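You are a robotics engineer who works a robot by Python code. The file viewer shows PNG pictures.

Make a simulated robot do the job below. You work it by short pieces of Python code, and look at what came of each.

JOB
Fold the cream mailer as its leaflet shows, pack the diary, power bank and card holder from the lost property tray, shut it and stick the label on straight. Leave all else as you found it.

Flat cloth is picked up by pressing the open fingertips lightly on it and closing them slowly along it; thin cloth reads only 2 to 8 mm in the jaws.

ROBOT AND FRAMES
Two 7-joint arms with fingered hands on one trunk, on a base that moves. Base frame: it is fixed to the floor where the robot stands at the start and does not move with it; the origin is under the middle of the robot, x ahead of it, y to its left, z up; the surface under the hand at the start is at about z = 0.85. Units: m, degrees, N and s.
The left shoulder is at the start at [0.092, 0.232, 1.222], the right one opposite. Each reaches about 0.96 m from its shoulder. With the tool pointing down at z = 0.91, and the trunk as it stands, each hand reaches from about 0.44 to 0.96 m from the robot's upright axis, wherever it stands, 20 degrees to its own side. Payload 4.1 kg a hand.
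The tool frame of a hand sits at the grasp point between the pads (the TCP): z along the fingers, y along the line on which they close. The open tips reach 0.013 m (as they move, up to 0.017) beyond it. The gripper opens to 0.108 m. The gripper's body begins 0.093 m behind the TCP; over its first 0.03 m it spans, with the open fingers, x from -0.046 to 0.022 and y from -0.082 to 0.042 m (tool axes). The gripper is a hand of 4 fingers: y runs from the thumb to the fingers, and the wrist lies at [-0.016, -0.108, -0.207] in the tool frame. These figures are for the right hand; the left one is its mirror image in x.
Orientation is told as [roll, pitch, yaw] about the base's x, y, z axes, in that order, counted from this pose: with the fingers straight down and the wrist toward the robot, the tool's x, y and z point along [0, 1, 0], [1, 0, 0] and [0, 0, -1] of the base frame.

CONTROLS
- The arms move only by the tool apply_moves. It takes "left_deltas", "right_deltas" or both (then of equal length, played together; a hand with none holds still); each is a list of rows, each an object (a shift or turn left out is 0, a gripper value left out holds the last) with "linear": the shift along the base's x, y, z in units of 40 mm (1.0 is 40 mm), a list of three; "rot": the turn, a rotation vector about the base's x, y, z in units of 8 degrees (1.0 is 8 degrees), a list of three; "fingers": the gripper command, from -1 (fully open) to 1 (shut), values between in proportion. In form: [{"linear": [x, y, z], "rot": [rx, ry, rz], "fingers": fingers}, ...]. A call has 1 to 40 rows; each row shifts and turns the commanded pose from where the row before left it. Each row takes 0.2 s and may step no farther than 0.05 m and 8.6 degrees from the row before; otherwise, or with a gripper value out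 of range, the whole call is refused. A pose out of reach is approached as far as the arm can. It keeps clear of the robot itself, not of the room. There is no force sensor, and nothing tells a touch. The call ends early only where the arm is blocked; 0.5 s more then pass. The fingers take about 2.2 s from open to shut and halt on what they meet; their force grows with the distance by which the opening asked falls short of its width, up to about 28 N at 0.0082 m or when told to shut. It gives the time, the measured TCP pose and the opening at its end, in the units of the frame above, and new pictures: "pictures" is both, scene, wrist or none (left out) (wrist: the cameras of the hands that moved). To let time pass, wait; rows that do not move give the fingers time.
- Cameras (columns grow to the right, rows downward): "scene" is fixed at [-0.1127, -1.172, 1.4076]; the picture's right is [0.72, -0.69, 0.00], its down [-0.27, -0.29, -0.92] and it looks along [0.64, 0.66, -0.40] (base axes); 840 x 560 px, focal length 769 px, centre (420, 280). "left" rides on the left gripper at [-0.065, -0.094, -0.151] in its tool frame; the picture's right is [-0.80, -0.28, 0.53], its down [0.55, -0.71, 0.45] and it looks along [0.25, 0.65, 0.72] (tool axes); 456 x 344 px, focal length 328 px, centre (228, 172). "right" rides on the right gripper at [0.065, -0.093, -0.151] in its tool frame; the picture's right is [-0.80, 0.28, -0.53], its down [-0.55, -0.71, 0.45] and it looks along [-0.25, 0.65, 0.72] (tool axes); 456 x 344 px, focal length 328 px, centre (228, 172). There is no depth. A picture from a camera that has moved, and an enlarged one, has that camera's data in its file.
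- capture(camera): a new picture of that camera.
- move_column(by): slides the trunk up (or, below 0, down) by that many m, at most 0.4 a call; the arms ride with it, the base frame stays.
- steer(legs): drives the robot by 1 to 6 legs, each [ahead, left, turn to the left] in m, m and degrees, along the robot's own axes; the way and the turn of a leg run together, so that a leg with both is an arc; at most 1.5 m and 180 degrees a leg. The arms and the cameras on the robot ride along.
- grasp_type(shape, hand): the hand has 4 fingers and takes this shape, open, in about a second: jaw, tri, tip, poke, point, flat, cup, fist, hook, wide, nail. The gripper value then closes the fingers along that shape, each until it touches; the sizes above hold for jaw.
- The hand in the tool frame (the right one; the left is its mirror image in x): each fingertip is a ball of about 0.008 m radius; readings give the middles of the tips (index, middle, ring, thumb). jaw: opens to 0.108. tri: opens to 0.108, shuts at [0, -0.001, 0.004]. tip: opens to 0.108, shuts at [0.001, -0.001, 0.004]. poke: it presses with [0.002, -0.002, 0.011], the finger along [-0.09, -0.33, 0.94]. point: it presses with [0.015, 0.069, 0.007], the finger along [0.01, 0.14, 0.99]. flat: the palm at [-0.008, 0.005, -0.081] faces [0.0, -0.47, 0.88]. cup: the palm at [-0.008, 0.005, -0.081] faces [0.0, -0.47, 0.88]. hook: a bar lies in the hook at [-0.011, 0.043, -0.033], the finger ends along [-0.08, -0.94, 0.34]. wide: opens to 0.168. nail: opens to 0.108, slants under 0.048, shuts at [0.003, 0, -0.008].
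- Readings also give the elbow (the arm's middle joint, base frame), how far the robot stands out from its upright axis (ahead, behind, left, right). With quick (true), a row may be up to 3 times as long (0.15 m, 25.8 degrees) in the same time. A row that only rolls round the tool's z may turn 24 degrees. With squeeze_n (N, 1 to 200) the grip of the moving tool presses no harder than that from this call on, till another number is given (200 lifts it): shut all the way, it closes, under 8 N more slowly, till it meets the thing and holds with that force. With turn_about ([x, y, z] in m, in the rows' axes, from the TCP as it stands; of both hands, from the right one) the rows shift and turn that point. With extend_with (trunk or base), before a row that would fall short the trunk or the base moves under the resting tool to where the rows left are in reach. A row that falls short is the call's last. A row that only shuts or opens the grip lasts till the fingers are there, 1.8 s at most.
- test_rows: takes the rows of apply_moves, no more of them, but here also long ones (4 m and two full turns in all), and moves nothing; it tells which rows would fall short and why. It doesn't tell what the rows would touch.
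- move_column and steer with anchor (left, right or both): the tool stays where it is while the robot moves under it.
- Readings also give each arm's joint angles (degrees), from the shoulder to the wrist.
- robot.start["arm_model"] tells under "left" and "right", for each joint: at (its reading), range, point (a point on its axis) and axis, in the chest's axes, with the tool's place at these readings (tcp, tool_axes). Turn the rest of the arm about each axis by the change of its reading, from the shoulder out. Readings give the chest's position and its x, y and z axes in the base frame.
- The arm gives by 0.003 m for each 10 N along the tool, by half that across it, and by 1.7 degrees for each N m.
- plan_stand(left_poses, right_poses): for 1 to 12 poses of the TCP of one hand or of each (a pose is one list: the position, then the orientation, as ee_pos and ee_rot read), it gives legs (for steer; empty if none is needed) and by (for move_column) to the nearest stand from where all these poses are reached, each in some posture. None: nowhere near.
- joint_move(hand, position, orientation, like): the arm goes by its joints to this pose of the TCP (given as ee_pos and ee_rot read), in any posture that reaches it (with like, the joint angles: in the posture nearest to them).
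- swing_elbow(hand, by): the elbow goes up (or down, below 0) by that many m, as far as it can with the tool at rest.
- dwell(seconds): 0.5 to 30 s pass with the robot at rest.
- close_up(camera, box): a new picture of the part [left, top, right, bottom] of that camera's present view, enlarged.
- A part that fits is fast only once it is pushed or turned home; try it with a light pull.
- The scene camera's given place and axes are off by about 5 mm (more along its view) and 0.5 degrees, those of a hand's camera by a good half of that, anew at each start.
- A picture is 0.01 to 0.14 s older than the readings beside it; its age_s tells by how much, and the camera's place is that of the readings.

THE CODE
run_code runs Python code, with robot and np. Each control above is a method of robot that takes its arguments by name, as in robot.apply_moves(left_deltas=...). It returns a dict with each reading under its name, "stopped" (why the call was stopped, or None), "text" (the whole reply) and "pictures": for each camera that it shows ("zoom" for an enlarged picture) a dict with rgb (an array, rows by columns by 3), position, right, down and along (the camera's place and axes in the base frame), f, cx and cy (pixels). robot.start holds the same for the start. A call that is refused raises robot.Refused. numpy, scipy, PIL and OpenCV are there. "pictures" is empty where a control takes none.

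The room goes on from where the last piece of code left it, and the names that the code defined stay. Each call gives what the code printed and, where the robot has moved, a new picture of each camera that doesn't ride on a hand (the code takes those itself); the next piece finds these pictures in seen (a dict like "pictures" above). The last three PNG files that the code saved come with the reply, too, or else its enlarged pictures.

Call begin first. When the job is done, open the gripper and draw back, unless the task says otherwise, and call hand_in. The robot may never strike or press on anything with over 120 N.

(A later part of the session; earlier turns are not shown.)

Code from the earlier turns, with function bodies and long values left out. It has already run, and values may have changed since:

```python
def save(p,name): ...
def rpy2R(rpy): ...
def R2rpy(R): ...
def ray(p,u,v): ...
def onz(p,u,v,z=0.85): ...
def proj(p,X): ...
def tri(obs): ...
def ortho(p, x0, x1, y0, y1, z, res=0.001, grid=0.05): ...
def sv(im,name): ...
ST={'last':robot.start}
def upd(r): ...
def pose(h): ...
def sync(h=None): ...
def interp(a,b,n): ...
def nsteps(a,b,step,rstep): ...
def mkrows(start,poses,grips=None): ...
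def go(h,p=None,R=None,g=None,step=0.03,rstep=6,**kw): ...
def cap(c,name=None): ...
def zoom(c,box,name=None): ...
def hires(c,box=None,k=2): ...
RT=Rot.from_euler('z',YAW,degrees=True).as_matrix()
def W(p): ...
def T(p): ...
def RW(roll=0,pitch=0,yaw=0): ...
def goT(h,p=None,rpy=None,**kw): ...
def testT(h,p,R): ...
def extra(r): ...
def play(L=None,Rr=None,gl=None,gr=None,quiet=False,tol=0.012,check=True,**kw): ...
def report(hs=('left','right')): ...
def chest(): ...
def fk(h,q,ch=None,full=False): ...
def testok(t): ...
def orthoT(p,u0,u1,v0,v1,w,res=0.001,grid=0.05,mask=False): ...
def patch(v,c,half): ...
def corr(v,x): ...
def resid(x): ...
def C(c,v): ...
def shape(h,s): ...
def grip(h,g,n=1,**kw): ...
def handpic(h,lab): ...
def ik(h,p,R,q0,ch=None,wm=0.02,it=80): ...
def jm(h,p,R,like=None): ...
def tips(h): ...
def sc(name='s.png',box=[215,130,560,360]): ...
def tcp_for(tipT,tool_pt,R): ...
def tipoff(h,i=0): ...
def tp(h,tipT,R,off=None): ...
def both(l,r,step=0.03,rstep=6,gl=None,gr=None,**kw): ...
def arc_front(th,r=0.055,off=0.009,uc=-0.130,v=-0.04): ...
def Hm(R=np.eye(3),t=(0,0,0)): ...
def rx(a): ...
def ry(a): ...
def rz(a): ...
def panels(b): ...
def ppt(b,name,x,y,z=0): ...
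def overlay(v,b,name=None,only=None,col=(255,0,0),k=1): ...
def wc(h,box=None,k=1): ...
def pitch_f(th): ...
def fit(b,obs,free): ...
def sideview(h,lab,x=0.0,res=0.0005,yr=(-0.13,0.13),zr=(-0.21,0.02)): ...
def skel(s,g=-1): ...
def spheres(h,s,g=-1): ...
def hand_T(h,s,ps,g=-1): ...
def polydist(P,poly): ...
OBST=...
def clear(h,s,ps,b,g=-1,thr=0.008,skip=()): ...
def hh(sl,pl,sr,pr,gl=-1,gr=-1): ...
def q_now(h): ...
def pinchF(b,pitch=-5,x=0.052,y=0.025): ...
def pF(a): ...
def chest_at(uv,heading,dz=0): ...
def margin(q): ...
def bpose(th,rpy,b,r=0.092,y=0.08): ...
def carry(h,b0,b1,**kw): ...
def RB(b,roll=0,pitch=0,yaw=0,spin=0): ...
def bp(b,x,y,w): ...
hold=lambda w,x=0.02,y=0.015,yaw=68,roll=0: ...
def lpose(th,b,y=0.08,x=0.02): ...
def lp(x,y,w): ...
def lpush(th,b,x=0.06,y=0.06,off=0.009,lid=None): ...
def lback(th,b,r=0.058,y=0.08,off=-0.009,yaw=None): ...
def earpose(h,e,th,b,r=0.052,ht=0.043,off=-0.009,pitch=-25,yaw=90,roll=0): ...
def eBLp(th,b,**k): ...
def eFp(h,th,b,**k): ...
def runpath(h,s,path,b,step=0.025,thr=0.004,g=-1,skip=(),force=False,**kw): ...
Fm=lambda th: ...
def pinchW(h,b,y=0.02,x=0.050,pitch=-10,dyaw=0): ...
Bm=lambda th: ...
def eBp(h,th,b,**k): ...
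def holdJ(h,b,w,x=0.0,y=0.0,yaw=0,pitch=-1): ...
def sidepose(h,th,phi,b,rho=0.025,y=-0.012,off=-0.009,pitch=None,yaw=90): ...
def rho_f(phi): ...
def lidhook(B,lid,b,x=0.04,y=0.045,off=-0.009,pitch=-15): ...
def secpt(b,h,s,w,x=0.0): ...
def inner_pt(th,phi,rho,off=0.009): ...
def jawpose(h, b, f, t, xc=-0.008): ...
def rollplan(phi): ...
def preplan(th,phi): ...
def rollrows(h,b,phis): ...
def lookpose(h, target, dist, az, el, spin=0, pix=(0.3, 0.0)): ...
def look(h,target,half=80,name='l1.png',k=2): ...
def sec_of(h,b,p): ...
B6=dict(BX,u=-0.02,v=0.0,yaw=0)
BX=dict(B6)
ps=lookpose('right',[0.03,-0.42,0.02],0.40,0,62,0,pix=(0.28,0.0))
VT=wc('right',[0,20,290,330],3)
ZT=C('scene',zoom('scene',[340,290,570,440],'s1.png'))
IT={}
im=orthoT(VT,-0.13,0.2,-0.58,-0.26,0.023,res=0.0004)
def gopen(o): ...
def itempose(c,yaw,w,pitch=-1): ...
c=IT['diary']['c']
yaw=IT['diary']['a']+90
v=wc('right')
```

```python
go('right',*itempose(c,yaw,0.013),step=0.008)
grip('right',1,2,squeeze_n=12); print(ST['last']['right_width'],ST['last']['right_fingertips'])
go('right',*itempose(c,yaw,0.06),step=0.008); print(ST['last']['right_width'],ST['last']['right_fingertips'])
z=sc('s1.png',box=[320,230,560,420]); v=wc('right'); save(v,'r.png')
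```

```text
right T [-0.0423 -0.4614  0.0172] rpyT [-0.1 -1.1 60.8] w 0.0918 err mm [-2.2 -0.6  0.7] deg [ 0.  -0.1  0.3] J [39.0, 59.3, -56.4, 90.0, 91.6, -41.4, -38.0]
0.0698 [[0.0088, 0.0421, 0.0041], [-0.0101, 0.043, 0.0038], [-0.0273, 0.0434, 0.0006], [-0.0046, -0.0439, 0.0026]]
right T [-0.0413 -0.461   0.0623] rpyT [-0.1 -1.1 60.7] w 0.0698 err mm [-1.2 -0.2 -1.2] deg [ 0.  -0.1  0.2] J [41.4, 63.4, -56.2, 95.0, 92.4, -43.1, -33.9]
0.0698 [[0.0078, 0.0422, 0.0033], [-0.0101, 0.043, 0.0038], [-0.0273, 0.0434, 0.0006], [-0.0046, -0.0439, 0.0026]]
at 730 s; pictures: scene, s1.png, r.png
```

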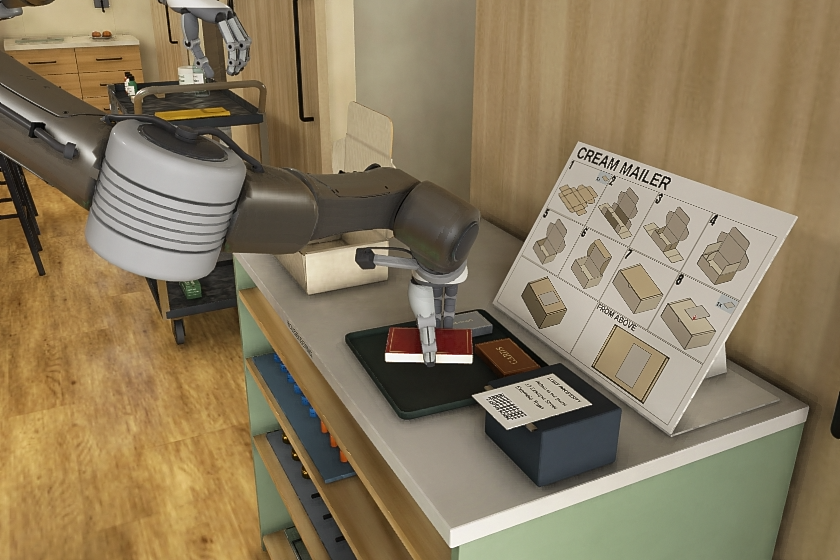

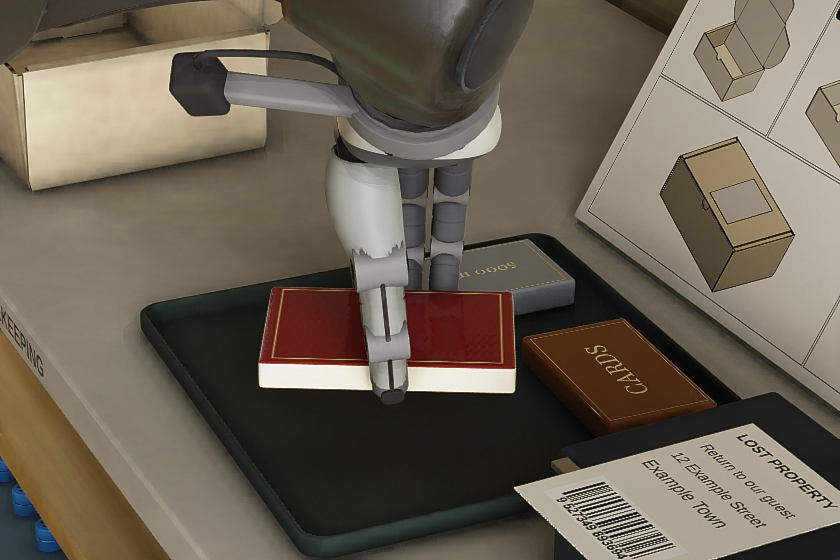

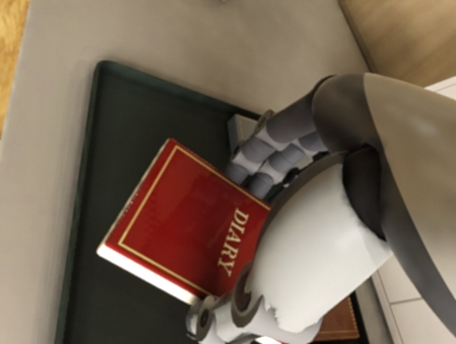

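```python
goT('left',[-0.12,0.36,0.30],[0,-10,-30],quiet=True)
def boxpose(x,y,w,yaw=0): return itempose(bp(BX,x,y,0),BX['yaw']+yaw,w)
runpath('right','jaw',[itempose(c,yaw,0.125),boxpose(-0.015,-0.2,0.125,25),boxpose(-0.004,0,0.125)],BX,g=gopen(0.07),thr=0.006,step=0.02)
print(clear('right','jaw',boxpose(-0.002,0,0.012),BX,g=gopen(0.085),thr=0.02))
runpath('right','jaw',[boxpose(-0.002,0,0.025)],BX,g=gopen(0.07),step=0.012)
go('right',*boxpose(-0.002,0,0.011),step=0.004); print(tips('right'))
v=wc('right'); save(v,'r0.png')
grip('right',gopen(0.086),2)
go('right',*boxpose(-0.002,0,0.125),step=0.015)
v=wc('right'); save(v,'r.png')
```

```text
right T [-0.0245  0.0048  0.1278] rpyT [-0.2 -0.8 -0. ] w 0.0694 err mm [-0.4  1.8 -0.7] deg [-0.2  0.2 -0. ] J [56.8, 3.3, -64.3, 81.3, 15.3, -88.7, 77.8]
{'base': ('thbT', 0.6, 'in'), 'F': ('thbT', 14.7, 'in'), 'B': ('mid1', 7.4, 'in'), 'lid': ('mid1', 16.7, 'in'), 'table': ('thbT', 2.9)}
right T [-0.0216  0.0012  0.0291] rpyT [ 0.  -0.9  0.2] w 0.0697 err mm [ 0.5 -1.8  0.6] deg [-0.   0.1  0.2] J [51.7, 0.9, -69.8, 69.5, 10.7, -76.2, 80.5]
right T [-0.0212  0.0018  0.0156] rpyT [ 0.  -1.   0.2] w 0.0697 err mm [ 0.8 -1.2  1.1] deg [ 0.  -0.   0.2] J [51.4, 0.6, -71.2, 67.7, 10.5, -74.3, 81.6]
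[[ 0.0209  0.0109  0.0116]
 [ 0.0219 -0.0082  0.0126]
 [ 0.0221 -0.0255  0.0164]
 [-0.0651 -0.003   0.0122]]
right T [-0.022   0.0021  0.128 ] rpyT [-0.1 -0.8 -0. ] w 0.0875 err mm [ 0.1 -0.9 -0.5] deg [-0.1  0.2 -0. ] J [57.2, 3.8, -64.6, 81.3, 15.9, -88.3, 78.1]
at 747 s; pictures: scene, r0.png, r.png
```

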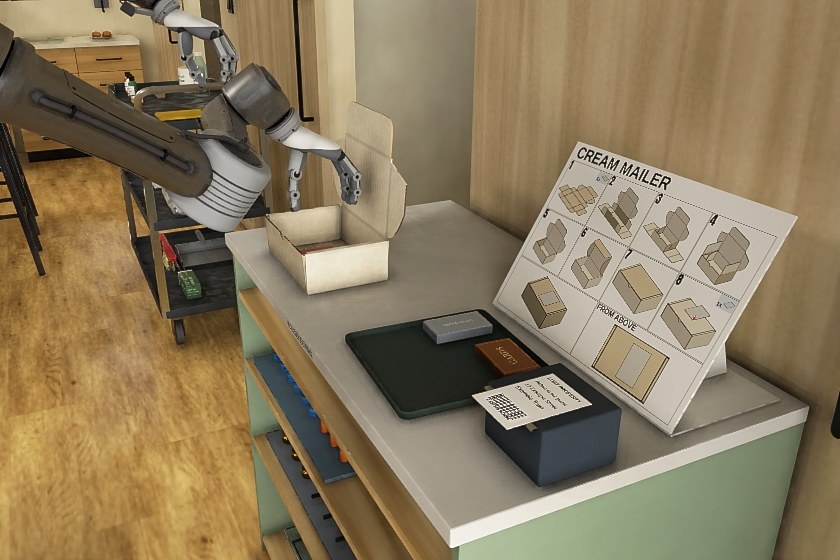

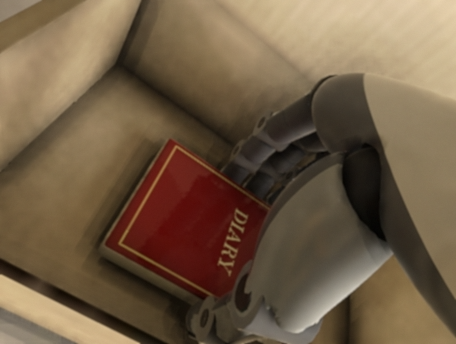

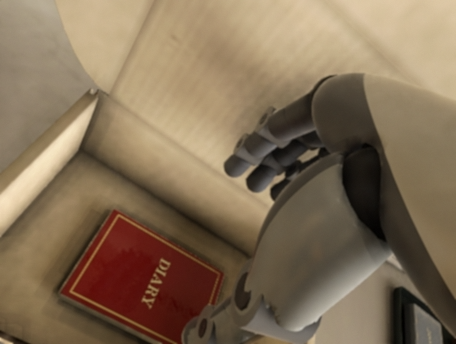

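```python
c=IT['bank']['c'].copy(); yaw=IT['bank']['a']+90-0.3
ydir=np.array([np.cos(np.radians(yaw)),np.sin(np.radians(yaw)),0]); xl=np.array([ydir[1],-ydir[0],0])
c0=c-0.0055*ydir-0.004*xl
runpath('right','jaw',[boxpose(-0.03,-0.2,0.14,30),itempose(c0,yaw,0.12)],BX,g=gopen(0.086),thr=0.006,step=0.035)
grip('right',gopen(0.070),2)
go('right',*itempose(c0,yaw,0.04),step=0.02); print(T(ST['last']['right_elbow']))
go('right',*itempose(c0,yaw,0.0218),step=0.005); print(tips('right'))
v=wc('right'); save(v,'r0.png')
z=sc('s0.png',box=[380,250,560,370])
```

```text
right T [ 0.059  -0.3644  0.1243] rpyT [-0.3 -1.1 85.6] w 0.0875 err mm [ 0.2 -1.   0.8] deg [ 0.1 -0.3  0.2] J [60.2, 42.7, -53.0, 64.6, 104.5, -69.0, -63.7]
right T [ 0.0588 -0.3646  0.0426] rpyT [ 0.  -1.1 85.4] w 0.0716 err mm [-0.  -1.2 -0.9] deg [ 0.1 -0.   0. ] J [57.5, 35.8, -53.6, 52.5, 103.9, -66.6, -73.1]
[-0.2664 -0.5273  0.3494]
right T [ 0.0573 -0.3647  0.0247] rpyT [-0.  -1.  85.4] w 0.0719 err mm [-1.5 -1.4 -0.6] deg [ 0. -0.  0.] J [57.0, 33.8, -53.1, 48.8, 103.4, -66.4, -75.8]
[[ 0.052  -0.3215  0.021 ]
 [ 0.071  -0.3233  0.0209]
 [ 0.0886 -0.3226  0.0258]
 [ 0.0593 -0.4076  0.021 ]]
at 755 s; pictures: scene, r0.png, s0.png
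```

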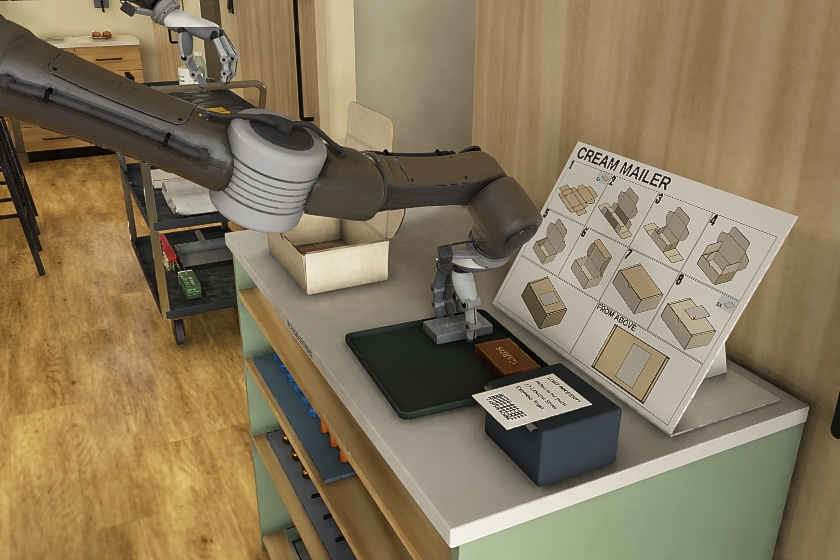

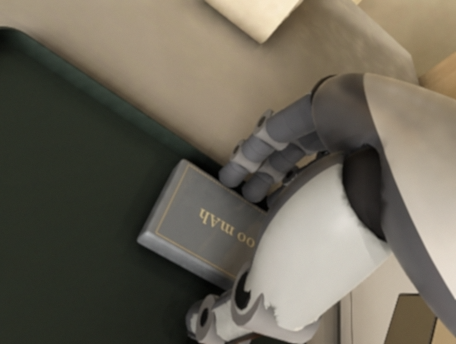

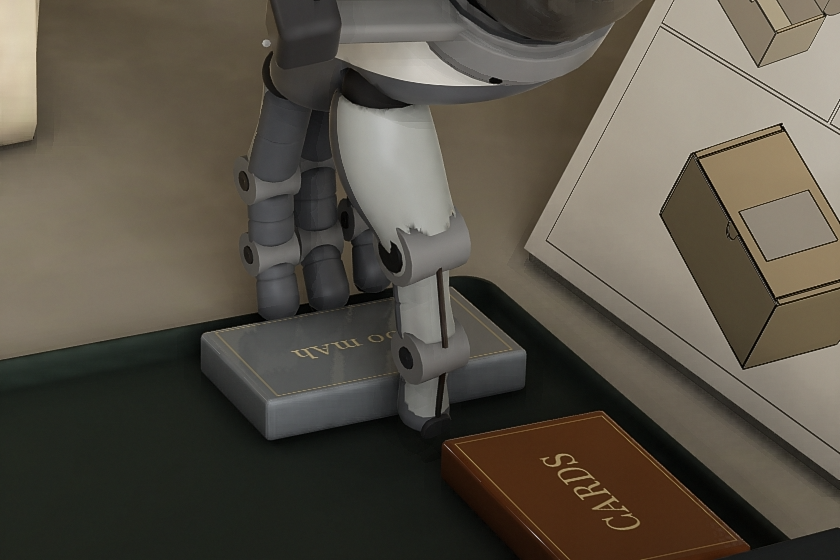

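```python
go('right',*itempose(c0,yaw,0.020),step=0.005)
c1=c0-0.010*ydir
go('right',*itempose(c1,yaw,0.0185),step=0.0015)
grip('right',gopen(0.062),2)
v=wc('right'); save(v,'r0.png')
z=sc('s0.png',box=[380,250,560,370]); print(tips('right'))
```

```text
right T [ 0.0589 -0.3646  0.0223] rpyT [ 0.  -1.1 85.5] w 0.0719 err mm [ 0.1 -1.3 -1.2] deg [ 0.1 -0.   0.1] J [57.1, 33.4, -53.0, 48.0, 103.5, -66.6, -76.3]
right T [ 0.0578 -0.3748  0.0213] rpyT [-0.1 -1.1 85.4] w 0.0719 err mm [-0.2 -1.5 -0.7] deg [ 0.1 -0.1  0. ] J [56.8, 33.7, -52.5, 47.1, 103.6, -67.1, -77.6]
[[ 0.0511 -0.335   0.0175]
 [ 0.0711 -0.3369  0.0186]
 [ 0.088  -0.338   0.022 ]
 [ 0.0595 -0.4151  0.017 ]]
at 759 s; pictures: scene, r0.png, s0.png
```

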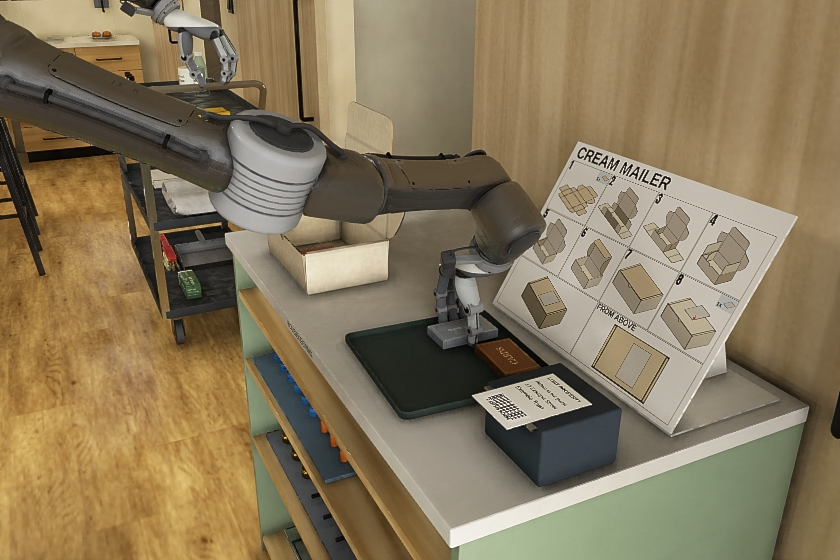

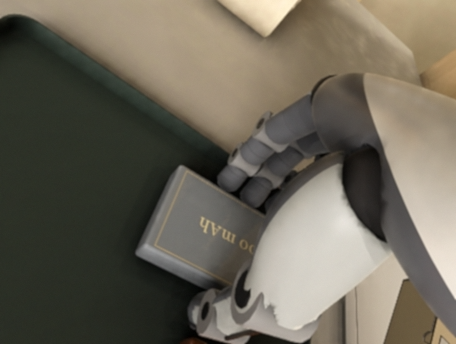

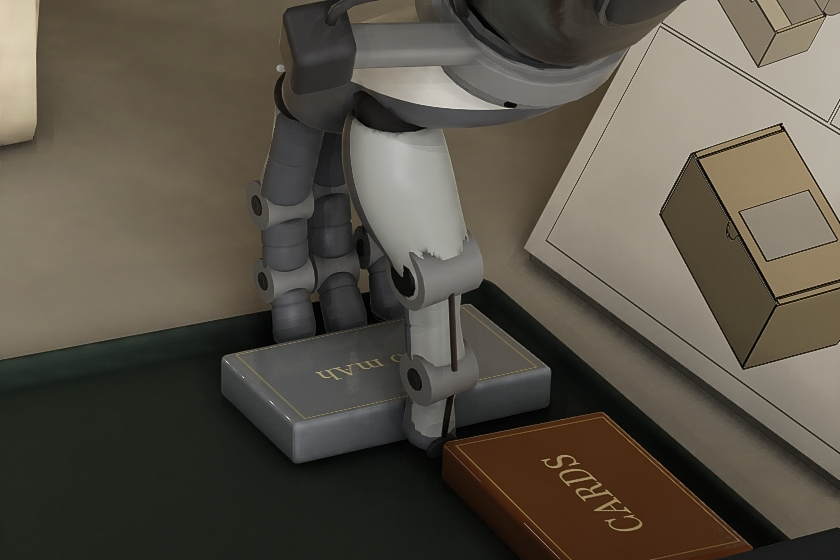

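```python
go('right',*itempose(c1+0.001*ydir,yaw,0.0138),step=0.002); print(tips('right'))
grip('right',1,2,squeeze_n=12); print(ST['last']['right_width'],ST['last']['right_fingertips'])
go('right',*itempose(c1,yaw,0.06),step=0.008); print(ST['last']['right_width'],ST['last']['right_fingertips'])
z=sc('s1.png',box=[360,230,570,370]); v=wc('right'); save(v,'r.png')
```

```text
right T [ 0.0587 -0.3737  0.0169] rpyT [-0.1 -1.  85.5] w 0.063 err mm [ 0.6 -1.4 -0.4] deg [-0.  -0.1  0.1] J [56.9, 33.1, -52.4, 46.1, 103.5, -67.1, -78.1]
[[ 0.052  -0.334   0.0131]
 [ 0.072  -0.3358  0.0142]
 [ 0.0889 -0.3369  0.0176]
 [ 0.0606 -0.4141  0.0127]]
0.0488 [[0.0072, 0.03, 0.0055], [-0.0102, 0.0312, 0.0037], [-0.0284, 0.0309, 0.0002], [-0.0036, -0.0358, 0.003]]
right T [ 0.0572 -0.3777  0.0632] rpyT [-0.1 -1.1 85.3] w 0.0483 err mm [-0.8 -4.4 -0.3] deg [ 0.1 -0.1 -0.1] J [57.8, 38.8, -53.8, 56.3, 104.7, -67.2, -71.2]
0.0483 [[0.0077, 0.0283, 0.0035], [-0.0094, 0.03, 0.0041], [-0.0284, 0.0309, 0.0002], [-0.0033, -0.0357, 0.0025]]
at 763 s; pictures: scene, s1.png, r.png
```

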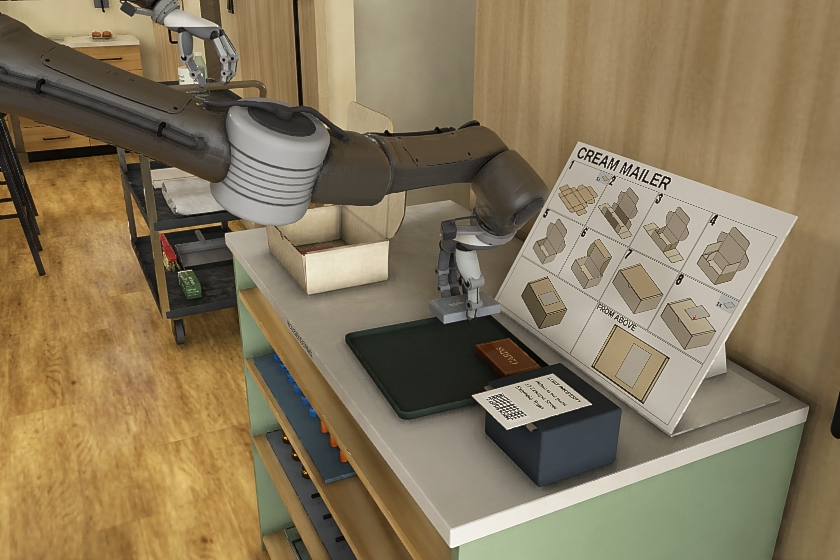

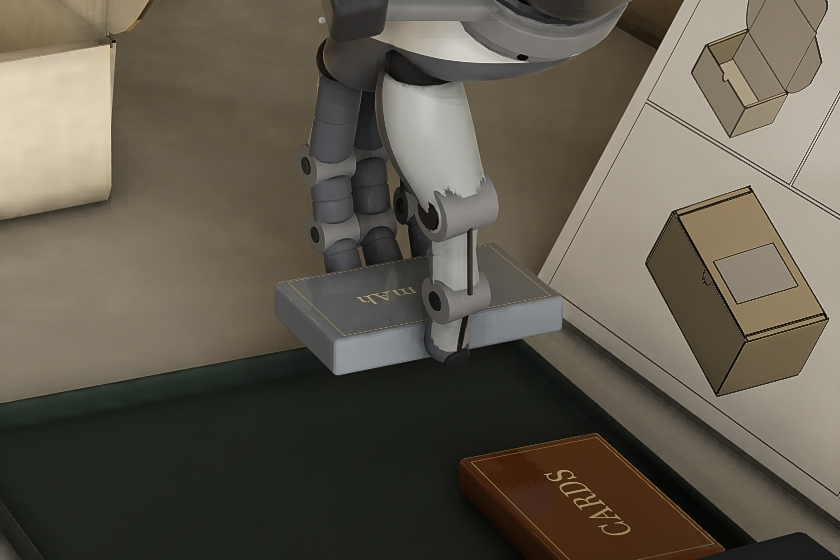

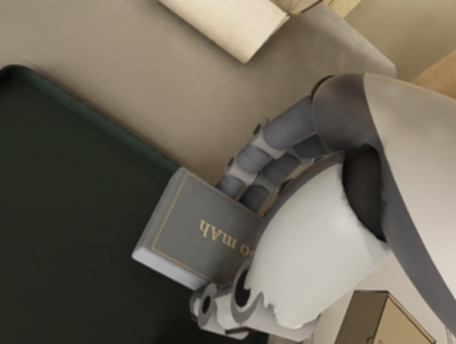

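```python
runpath('right','jaw',[itempose(c1+[-0.02,0,0],yaw,0.125),boxpose(-0.015,-0.2,0.125,35),boxpose(-0.002,0.003,0.125)],BX,g=gopen(0.05),thr=0.006,step=0.02)
runpath('right','jaw',[boxpose(0.001,0.003,0.04)],BX,g=gopen(0.05),step=0.012)
go('right',*boxpose(0.001,0.003,0.0255),step=0.003); print(tips('right'))
grip('right',gopen(0.068),2)
go('right',*boxpose(0.001,0.003,0.125),step=0.015)
v=wc('right'); save(v,'r.png')
```

```text
right T [-0.0237  0.0042  0.128 ] rpyT [-0.1 -0.9  0.2] w 0.0475 err mm [-1.6 -1.8 -0.5] deg [-0.1  0.1  0.2] J [57.8, 3.9, -65.5, 81.4, 16.8, -88.2, 78.8]
right T [-0.0193  0.0048  0.0428] rpyT [-0.1 -1.  -0.1] w 0.0471 err mm [-0.3 -1.2 -0.7] deg [-0.1  0.  -0.1] J [53.6, 1.4, -70.5, 70.7, 12.5, -77.3, 81.4]
right T [-0.0196  0.0056  0.0304] rpyT [ 0.  -0.9 -0.1] w 0.0472 err mm [-0.5 -0.4  1.4] deg [ 0.   0.1 -0.1] J [52.9, 0.9, -71.1, 68.7, 11.9, -75.6, 81.6]
[[ 0.0105  0.0147  0.0275]
 [ 0.0101 -0.0042  0.027 ]
 [ 0.0111 -0.0231  0.0305]
 [-0.0556  0.0022  0.0268]]
right T [-0.0182  0.0061  0.1281] rpyT [-0.  -1.1  0.1] w 0.0691 err mm [ 0.9  0.1 -0.4] deg [ 0.  -0.1  0.1] J [58.1, 3.8, -65.4, 80.6, 16.7, -87.6, 78.8]
at 776 s; pictures: scene, r.png
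```

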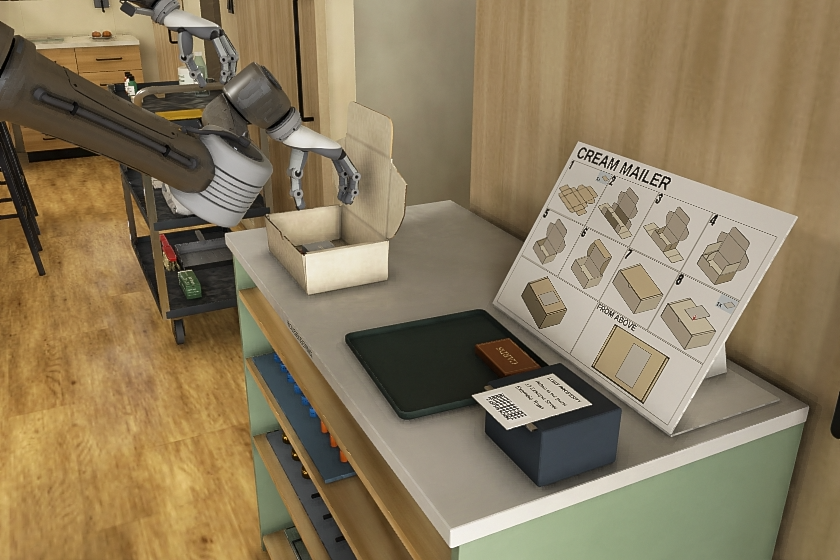

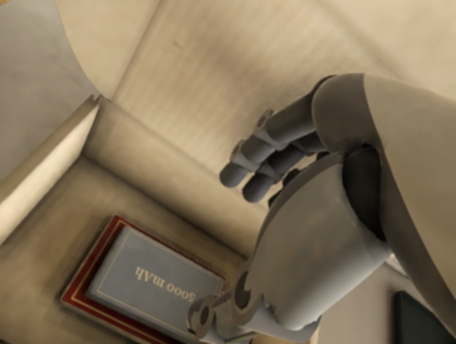

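```python
c=np.array([0.0785,-0.4785,0]); yaw=-4.0
ydir=np.array([np.cos(np.radians(yaw)),np.sin(np.radians(yaw)),0])
c0=c-0.006*ydir
runpath('right','jaw',[boxpose(-0.03,-0.2,0.14,0),itempose(c0-0.02*ydir,yaw,0.12)],BX,g=gopen(0.07),thr=0.006,step=0.035)
grip('right',gopen(0.076),2)
go('right',*itempose(c0,yaw,0.04),step=0.02); print(T(ST['last']['right_elbow']))
go('right',*itempose(c0,yaw,0.0215),step=0.005); print(tips('right'))
v=wc('right'); save(v,'r0.png')
z=sc('s0.png',box=[420,270,600,390])
```

```text
right T [ 0.051  -0.4741  0.1237] rpyT [-0.3 -1.2 -3.9] w 0.0691 err mm [-1.7 -0.4  0.2] deg [-0.3 -0.2  0.1] J [39.8, 52.2, -47.3, 95.7, 33.7, -63.3, 54.3]
right T [ 0.0722 -0.4745  0.0409] rpyT [-0.2 -1.2 -4. ] w 0.0775 err mm [-0.5  0.6 -2.6] deg [-0.2 -0.2 -0. ] J [38.7, 45.5, -50.8, 82.2, 29.5, -53.4, 52.9]
[-0.3604 -0.6122  0.2875]
right T [ 0.0723 -0.4747  0.0248] rpyT [-0.2 -1.2 -4. ] w 0.0775 err mm [-0.4  0.4 -0.2] deg [-0.2 -0.2 -0. ] J [38.0, 44.1, -51.1, 79.7, 28.4, -51.5, 52.7]
[[ 0.1185 -0.4688  0.0213]
 [ 0.1175 -0.488   0.0216]
 [ 0.1164 -0.5054  0.0259]
 [ 0.0262 -0.4774  0.0203]]
at 784 s; pictures: scene, r0.png, s0.png
```

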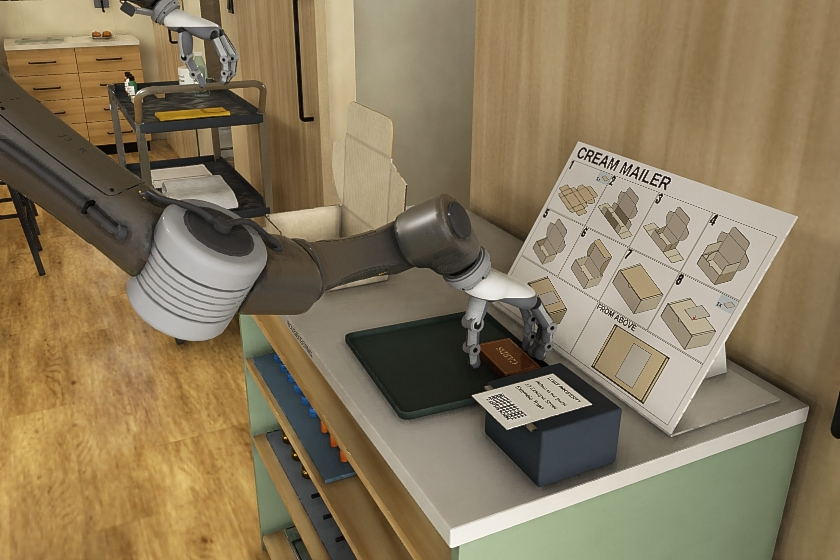

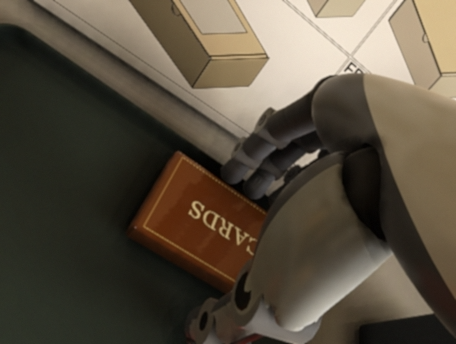

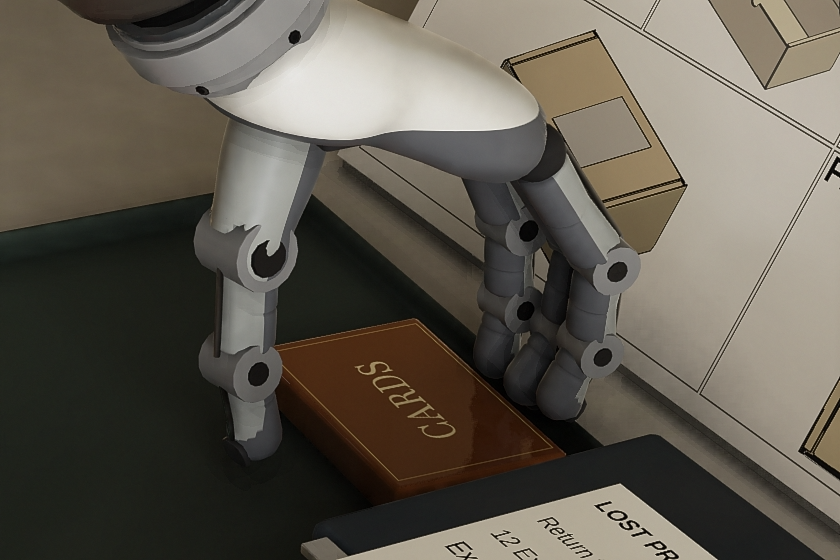

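```python
go('right',*itempose(c0,yaw,0.020),step=0.005,quiet=True)
c1=c0-0.014*ydir
go('right',*itempose(c1,yaw,0.0185),step=0.0015)
grip('right',gopen(0.068),2)
go('right',*itempose(c1+0.001*ydir,yaw,0.0138),step=0.002); print(tips('right'))
grip('right',1,2,squeeze_n=12); print(ST['last']['right_width'],ST['last']['right_fingertips'])
go('right',*itempose(c1,yaw,0.06),step=0.008); print(ST['last']['right_width'],ST['last']['right_fingertips'])
z=sc('s1.png',box=[400,250,610,390]); v=wc('right'); save(v,'r.png')
```

```text
right T [ 0.0583 -0.4738  0.0214] rpyT [-0.2 -1.2 -4. ] w 0.0778 err mm [-0.4  0.3 -0.6] deg [-0.2 -0.2 -0. ] J [36.1, 45.0, -50.6, 82.7, 26.8, -52.4, 54.0]
right T [ 0.0593 -0.4734  0.017 ] rpyT [-0.2 -1.2 -4. ] w 0.0689 err mm [-0.4  0.7 -0.3] deg [-0.2 -0.2 -0. ] J [36.1, 44.6, -50.7, 81.8, 26.7, -51.8, 53.8]
[[ 0.1009 -0.4679  0.0135]
 [ 0.1007 -0.4866  0.0133]
 [ 0.0999 -0.5045  0.0181]
 [ 0.0166 -0.4745  0.0119]]
0.0508 [[0.0093, 0.0307, 0.0038], [-0.0095, 0.0314, 0.0039], [-0.0284, 0.0333, -0.0001], [-0.0035, -0.0382, 0.0028]]
right T [ 0.0568 -0.4744  0.0632] rpyT [-0.2 -1.2 -4. ] w 0.0508 err mm [-1.9 -0.3 -0.3] deg [-0.2 -0.2 -0. ] J [37.3, 47.8, -48.9, 88.2, 29.4, -57.1, 53.7]
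0.0508 [[0.0093, 0.0307, 0.0038], [-0.0095, 0.0314, 0.0039], [-0.0284, 0.0333, -0.0001], [-0.0035, -0.0382, 0.0028]]
at 793 s; pictures: scene, s1.png, r.png
```

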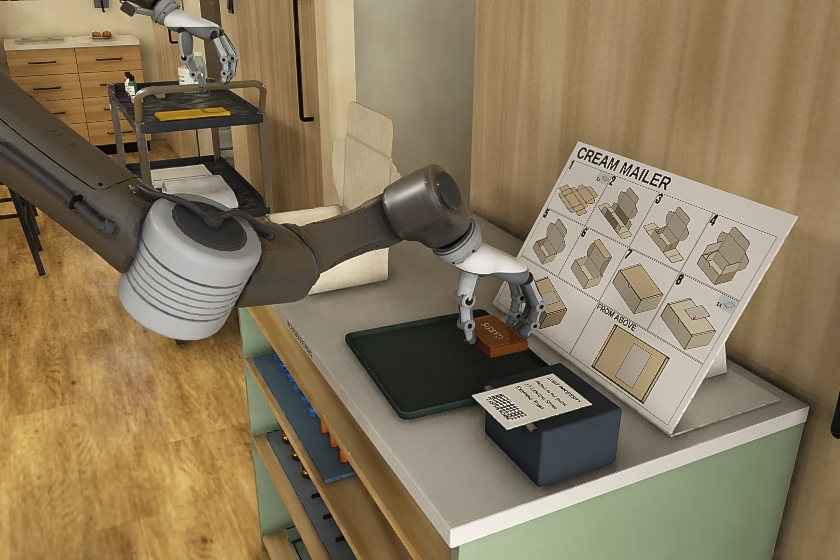

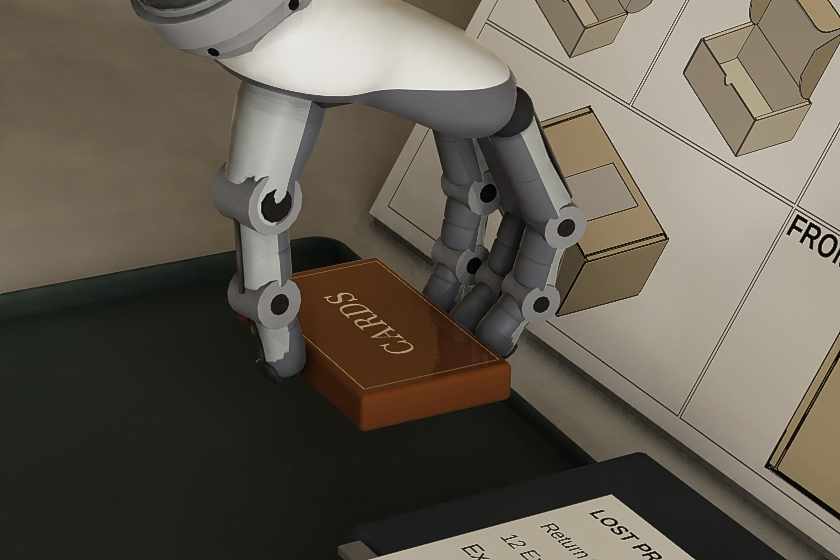

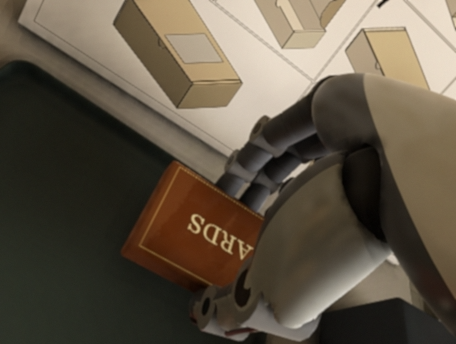

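```python
runpath('right','jaw',[itempose(c1+[-0.03,0,0],yaw,0.125),boxpose(-0.02,-0.2,0.125,0),boxpose(-0.001,0.0,0.125)],BX,g=gopen(0.05),thr=0.006,step=0.02)
runpath('right','jaw',[boxpose(0.002,0.0,0.055)],BX,g=gopen(0.05),step=0.012)
go('right',*boxpose(0.002,0.0,0.040),step=0.003); print(tips('right'))
grip('right',gopen(0.072),2)
go('right',*boxpose(0.002,0.0,0.125),step=0.015,quiet=True)
go('right',*boxpose(-0.05,-0.08,0.17),step=0.03)
look('right',bp(BX,0,0,0.03),half=120,name='r.png');
```

```text
right T [-0.0229  0.0035  0.1273] rpyT [-0.1 -1.1 -0. ] w 0.0509 err mm [-1.9  0.5 -1.2] deg [-0.1 -0.1 -0. ] J [57.2, 3.8, -65.1, 81.4, 15.7, -88.1, 78.6]
right T [-0.0193  0.0029  0.0569] rpyT [-0.1 -1.1 -0. ] w 0.0509 err mm [-1.2 -0.1 -1.6] deg [-0.1 -0.1 -0. ] J [53.9, 2.2, -69.3, 73.1, 12.7, -79.3, 80.6]
right T [-0.0186  0.0028  0.0456] rpyT [-0.1 -1.1 -0. ] w 0.0512 err mm [-0.6 -0.2  2.1] deg [-0.1 -0.1 -0. ] J [53.2, 1.6, -69.9, 71.2, 12.0, -77.6, 80.9]
[[ 0.0121  0.0121  0.0424]
 [ 0.0128 -0.0067  0.0423]
 [ 0.0146 -0.0245  0.0457]
 [-0.0568 -0.0007  0.0421]]
right T [-0.0712 -0.0772  0.1721] rpyT [-0.  -1.3  0.1] w 0.0719 err mm [-1.2 -0.2 -1.4] deg [ 0.  -0.3  0.1] J [54.6, 16.7, -64.6, 106.1, 19.0, -99.6, 81.5]
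at 808 s; pictures: scene, r.png
```

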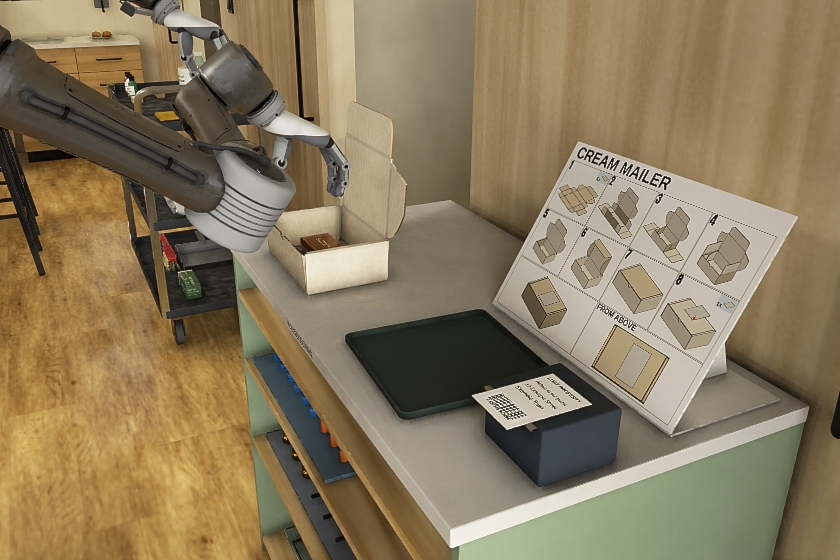

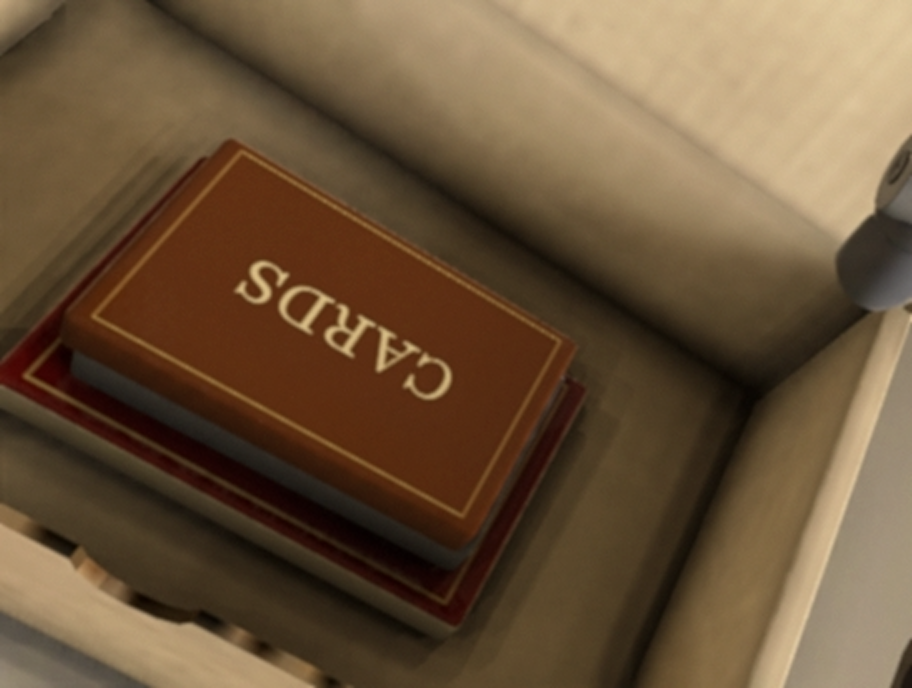

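```python
print(report())
print(BX)
v=sc('s0',[190,70,550,330])
v2=sc('s1',[580,270,760,410])
import inspect
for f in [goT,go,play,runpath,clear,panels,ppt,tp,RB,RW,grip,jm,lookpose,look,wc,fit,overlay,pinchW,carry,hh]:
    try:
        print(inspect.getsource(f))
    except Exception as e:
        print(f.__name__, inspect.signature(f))
```

```text
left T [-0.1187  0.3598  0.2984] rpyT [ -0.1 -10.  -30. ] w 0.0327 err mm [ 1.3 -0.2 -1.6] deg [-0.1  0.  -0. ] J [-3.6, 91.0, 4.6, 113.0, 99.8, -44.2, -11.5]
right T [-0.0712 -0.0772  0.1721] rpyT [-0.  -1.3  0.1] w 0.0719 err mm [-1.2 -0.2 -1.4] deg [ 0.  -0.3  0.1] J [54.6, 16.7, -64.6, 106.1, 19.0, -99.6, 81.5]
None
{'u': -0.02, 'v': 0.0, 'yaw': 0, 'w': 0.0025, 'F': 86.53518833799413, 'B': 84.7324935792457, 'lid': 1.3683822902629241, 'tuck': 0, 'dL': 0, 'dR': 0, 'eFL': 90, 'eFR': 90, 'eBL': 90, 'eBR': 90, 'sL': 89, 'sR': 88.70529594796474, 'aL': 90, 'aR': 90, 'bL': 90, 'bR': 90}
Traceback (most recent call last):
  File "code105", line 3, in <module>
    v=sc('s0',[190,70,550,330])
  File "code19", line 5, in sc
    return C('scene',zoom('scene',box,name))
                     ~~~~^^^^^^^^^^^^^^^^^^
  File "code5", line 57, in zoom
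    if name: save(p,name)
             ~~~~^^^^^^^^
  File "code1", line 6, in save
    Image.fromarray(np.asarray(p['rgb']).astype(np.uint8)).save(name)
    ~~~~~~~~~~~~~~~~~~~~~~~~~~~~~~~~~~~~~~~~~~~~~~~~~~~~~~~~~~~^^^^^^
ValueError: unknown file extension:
at 808 s; pictures: 977_zoom.png
```

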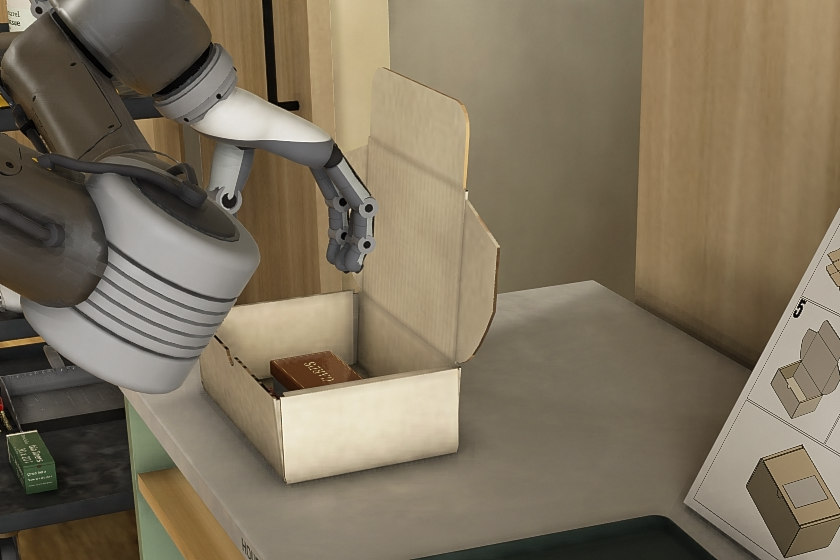

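```python
import inspect
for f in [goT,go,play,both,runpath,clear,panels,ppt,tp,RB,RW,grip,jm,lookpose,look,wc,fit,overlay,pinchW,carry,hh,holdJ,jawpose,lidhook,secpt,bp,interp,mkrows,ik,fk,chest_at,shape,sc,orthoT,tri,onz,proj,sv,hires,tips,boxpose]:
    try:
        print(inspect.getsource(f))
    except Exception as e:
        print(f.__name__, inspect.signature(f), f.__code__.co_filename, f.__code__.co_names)
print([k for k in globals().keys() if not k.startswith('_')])
v2=sc('s1.png',[560,130,840,410])
v3=sc('s2.png',[580,270,760,410])
```

```text
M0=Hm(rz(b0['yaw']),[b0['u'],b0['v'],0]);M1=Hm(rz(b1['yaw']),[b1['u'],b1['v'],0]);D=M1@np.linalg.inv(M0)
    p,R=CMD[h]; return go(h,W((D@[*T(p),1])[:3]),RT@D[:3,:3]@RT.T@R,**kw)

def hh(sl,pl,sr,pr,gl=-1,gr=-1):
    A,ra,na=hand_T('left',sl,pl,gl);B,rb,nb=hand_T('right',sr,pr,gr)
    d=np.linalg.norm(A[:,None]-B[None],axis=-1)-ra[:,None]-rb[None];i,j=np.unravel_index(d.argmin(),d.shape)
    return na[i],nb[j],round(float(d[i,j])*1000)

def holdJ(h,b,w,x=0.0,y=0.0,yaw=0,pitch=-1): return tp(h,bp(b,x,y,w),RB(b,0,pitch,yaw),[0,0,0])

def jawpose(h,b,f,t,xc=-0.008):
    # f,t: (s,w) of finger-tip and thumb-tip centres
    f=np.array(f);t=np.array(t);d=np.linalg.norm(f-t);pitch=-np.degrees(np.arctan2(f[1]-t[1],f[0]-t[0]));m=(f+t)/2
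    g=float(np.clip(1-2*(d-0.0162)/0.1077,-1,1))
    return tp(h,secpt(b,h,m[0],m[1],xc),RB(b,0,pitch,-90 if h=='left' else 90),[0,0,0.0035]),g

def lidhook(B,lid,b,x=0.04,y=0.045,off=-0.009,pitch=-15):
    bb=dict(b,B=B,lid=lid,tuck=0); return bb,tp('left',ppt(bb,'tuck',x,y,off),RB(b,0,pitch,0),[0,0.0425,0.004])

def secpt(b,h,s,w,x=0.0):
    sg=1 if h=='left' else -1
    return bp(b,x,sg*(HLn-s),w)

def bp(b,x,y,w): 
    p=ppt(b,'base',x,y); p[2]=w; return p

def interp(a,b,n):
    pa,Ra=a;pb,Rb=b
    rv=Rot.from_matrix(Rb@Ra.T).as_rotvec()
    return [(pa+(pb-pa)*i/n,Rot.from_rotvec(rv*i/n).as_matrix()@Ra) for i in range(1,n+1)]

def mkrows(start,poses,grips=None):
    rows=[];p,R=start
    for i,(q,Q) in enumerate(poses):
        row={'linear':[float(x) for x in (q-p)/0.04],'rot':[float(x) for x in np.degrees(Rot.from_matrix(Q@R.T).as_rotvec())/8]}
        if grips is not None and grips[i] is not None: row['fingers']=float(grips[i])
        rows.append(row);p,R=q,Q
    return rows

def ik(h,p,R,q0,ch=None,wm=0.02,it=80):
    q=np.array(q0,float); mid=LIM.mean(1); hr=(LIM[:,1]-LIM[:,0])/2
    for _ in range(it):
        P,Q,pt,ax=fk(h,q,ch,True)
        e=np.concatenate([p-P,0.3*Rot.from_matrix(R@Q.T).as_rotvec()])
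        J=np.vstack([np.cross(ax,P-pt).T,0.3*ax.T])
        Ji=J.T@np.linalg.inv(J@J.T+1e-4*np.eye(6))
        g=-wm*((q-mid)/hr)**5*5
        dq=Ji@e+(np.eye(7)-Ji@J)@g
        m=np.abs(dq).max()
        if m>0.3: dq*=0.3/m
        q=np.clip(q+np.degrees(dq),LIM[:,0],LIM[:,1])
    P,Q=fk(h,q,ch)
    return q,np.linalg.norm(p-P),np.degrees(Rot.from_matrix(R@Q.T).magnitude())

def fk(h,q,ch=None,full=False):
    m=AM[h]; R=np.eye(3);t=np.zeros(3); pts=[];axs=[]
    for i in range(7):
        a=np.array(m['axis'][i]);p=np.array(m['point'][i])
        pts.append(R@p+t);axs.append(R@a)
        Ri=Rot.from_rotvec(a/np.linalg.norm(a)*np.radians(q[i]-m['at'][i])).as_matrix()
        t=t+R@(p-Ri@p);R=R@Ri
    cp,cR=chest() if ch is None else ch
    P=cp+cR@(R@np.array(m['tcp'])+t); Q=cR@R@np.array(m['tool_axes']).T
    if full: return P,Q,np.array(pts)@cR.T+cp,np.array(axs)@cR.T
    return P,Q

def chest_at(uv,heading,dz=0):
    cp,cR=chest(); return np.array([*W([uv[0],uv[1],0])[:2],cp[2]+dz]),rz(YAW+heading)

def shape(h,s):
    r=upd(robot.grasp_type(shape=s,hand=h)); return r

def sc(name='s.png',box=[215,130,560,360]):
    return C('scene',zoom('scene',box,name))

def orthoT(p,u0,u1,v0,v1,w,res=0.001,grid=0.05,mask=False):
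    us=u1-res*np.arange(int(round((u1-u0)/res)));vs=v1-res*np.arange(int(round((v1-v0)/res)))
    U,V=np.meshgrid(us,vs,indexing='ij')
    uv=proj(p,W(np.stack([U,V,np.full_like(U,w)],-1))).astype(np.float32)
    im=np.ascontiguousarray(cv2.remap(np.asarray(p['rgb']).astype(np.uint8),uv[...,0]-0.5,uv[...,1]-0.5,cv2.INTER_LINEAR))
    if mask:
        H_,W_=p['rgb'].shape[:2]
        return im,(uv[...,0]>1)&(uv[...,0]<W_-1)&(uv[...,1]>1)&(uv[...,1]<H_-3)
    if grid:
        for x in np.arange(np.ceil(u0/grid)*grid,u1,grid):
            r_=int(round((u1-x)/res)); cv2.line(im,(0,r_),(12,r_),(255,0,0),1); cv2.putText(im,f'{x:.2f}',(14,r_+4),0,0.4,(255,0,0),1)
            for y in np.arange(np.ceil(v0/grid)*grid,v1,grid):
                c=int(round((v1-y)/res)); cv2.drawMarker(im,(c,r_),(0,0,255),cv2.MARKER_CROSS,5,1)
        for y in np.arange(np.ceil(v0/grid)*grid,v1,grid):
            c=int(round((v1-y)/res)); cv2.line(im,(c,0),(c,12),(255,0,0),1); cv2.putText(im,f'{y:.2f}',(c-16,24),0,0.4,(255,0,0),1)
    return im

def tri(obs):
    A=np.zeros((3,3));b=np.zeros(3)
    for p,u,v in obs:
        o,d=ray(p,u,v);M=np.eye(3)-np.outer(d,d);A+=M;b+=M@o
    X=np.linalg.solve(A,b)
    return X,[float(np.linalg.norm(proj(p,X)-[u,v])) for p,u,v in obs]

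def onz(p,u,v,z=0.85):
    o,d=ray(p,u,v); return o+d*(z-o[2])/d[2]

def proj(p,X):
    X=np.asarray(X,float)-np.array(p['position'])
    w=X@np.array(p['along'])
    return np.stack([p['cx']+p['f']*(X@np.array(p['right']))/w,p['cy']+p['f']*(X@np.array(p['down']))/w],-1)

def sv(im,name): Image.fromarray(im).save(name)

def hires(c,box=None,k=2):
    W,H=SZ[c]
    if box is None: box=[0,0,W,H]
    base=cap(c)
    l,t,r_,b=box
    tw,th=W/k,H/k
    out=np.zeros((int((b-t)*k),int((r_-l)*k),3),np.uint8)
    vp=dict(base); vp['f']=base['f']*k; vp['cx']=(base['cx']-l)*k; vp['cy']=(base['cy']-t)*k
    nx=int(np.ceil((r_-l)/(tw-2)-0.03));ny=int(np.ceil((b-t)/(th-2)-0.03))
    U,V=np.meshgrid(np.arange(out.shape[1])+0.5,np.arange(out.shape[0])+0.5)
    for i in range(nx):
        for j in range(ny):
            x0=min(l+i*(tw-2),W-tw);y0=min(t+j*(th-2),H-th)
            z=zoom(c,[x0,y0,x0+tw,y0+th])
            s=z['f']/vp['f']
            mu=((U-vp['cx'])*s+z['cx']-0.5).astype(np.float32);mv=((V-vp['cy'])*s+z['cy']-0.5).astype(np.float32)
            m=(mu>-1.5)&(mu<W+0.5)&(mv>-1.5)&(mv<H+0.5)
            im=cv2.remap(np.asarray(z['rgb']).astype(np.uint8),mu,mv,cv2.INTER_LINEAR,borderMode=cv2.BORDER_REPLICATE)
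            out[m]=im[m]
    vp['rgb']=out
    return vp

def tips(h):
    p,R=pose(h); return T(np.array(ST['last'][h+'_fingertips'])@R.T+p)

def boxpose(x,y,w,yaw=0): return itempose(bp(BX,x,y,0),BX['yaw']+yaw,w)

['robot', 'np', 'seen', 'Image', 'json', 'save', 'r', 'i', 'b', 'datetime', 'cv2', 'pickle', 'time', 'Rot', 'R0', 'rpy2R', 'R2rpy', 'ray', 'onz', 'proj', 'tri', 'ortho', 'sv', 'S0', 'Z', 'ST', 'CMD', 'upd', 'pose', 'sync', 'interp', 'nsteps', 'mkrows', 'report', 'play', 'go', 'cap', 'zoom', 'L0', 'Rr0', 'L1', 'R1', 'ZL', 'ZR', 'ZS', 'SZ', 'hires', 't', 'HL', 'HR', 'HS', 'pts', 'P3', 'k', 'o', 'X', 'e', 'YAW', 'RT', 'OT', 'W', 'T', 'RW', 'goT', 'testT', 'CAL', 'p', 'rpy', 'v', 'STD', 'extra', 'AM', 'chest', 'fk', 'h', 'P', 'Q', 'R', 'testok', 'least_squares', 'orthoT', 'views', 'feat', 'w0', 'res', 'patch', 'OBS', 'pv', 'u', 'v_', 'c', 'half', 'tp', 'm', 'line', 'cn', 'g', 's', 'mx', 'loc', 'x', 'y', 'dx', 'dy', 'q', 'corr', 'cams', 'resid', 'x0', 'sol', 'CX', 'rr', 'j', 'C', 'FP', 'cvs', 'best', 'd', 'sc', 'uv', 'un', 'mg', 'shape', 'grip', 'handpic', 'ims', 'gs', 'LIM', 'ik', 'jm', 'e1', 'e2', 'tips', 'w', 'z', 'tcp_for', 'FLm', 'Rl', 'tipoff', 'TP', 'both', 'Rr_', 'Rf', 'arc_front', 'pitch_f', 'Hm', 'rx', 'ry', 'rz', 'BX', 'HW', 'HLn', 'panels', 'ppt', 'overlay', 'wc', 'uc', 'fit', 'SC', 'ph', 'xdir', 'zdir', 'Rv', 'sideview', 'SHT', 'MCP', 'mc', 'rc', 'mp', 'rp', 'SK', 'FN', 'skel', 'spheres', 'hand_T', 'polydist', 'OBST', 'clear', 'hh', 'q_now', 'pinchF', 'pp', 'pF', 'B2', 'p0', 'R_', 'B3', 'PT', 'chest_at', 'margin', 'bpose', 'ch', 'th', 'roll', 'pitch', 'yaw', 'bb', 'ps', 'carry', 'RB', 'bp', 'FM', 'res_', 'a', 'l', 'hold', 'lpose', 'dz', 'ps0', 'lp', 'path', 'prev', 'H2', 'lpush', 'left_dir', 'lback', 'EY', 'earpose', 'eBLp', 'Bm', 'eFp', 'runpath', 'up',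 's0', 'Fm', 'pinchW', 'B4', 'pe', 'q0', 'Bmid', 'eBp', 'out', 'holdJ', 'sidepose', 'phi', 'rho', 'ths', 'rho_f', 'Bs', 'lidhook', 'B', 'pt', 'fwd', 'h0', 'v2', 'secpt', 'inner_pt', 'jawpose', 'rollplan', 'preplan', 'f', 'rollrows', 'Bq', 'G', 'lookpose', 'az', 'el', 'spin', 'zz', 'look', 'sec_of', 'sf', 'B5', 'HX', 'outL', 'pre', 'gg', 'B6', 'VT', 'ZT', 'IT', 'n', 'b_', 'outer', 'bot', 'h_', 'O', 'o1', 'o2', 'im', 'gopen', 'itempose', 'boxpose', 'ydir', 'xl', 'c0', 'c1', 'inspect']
at 808 s; pictures: s1.png, s2.png
```

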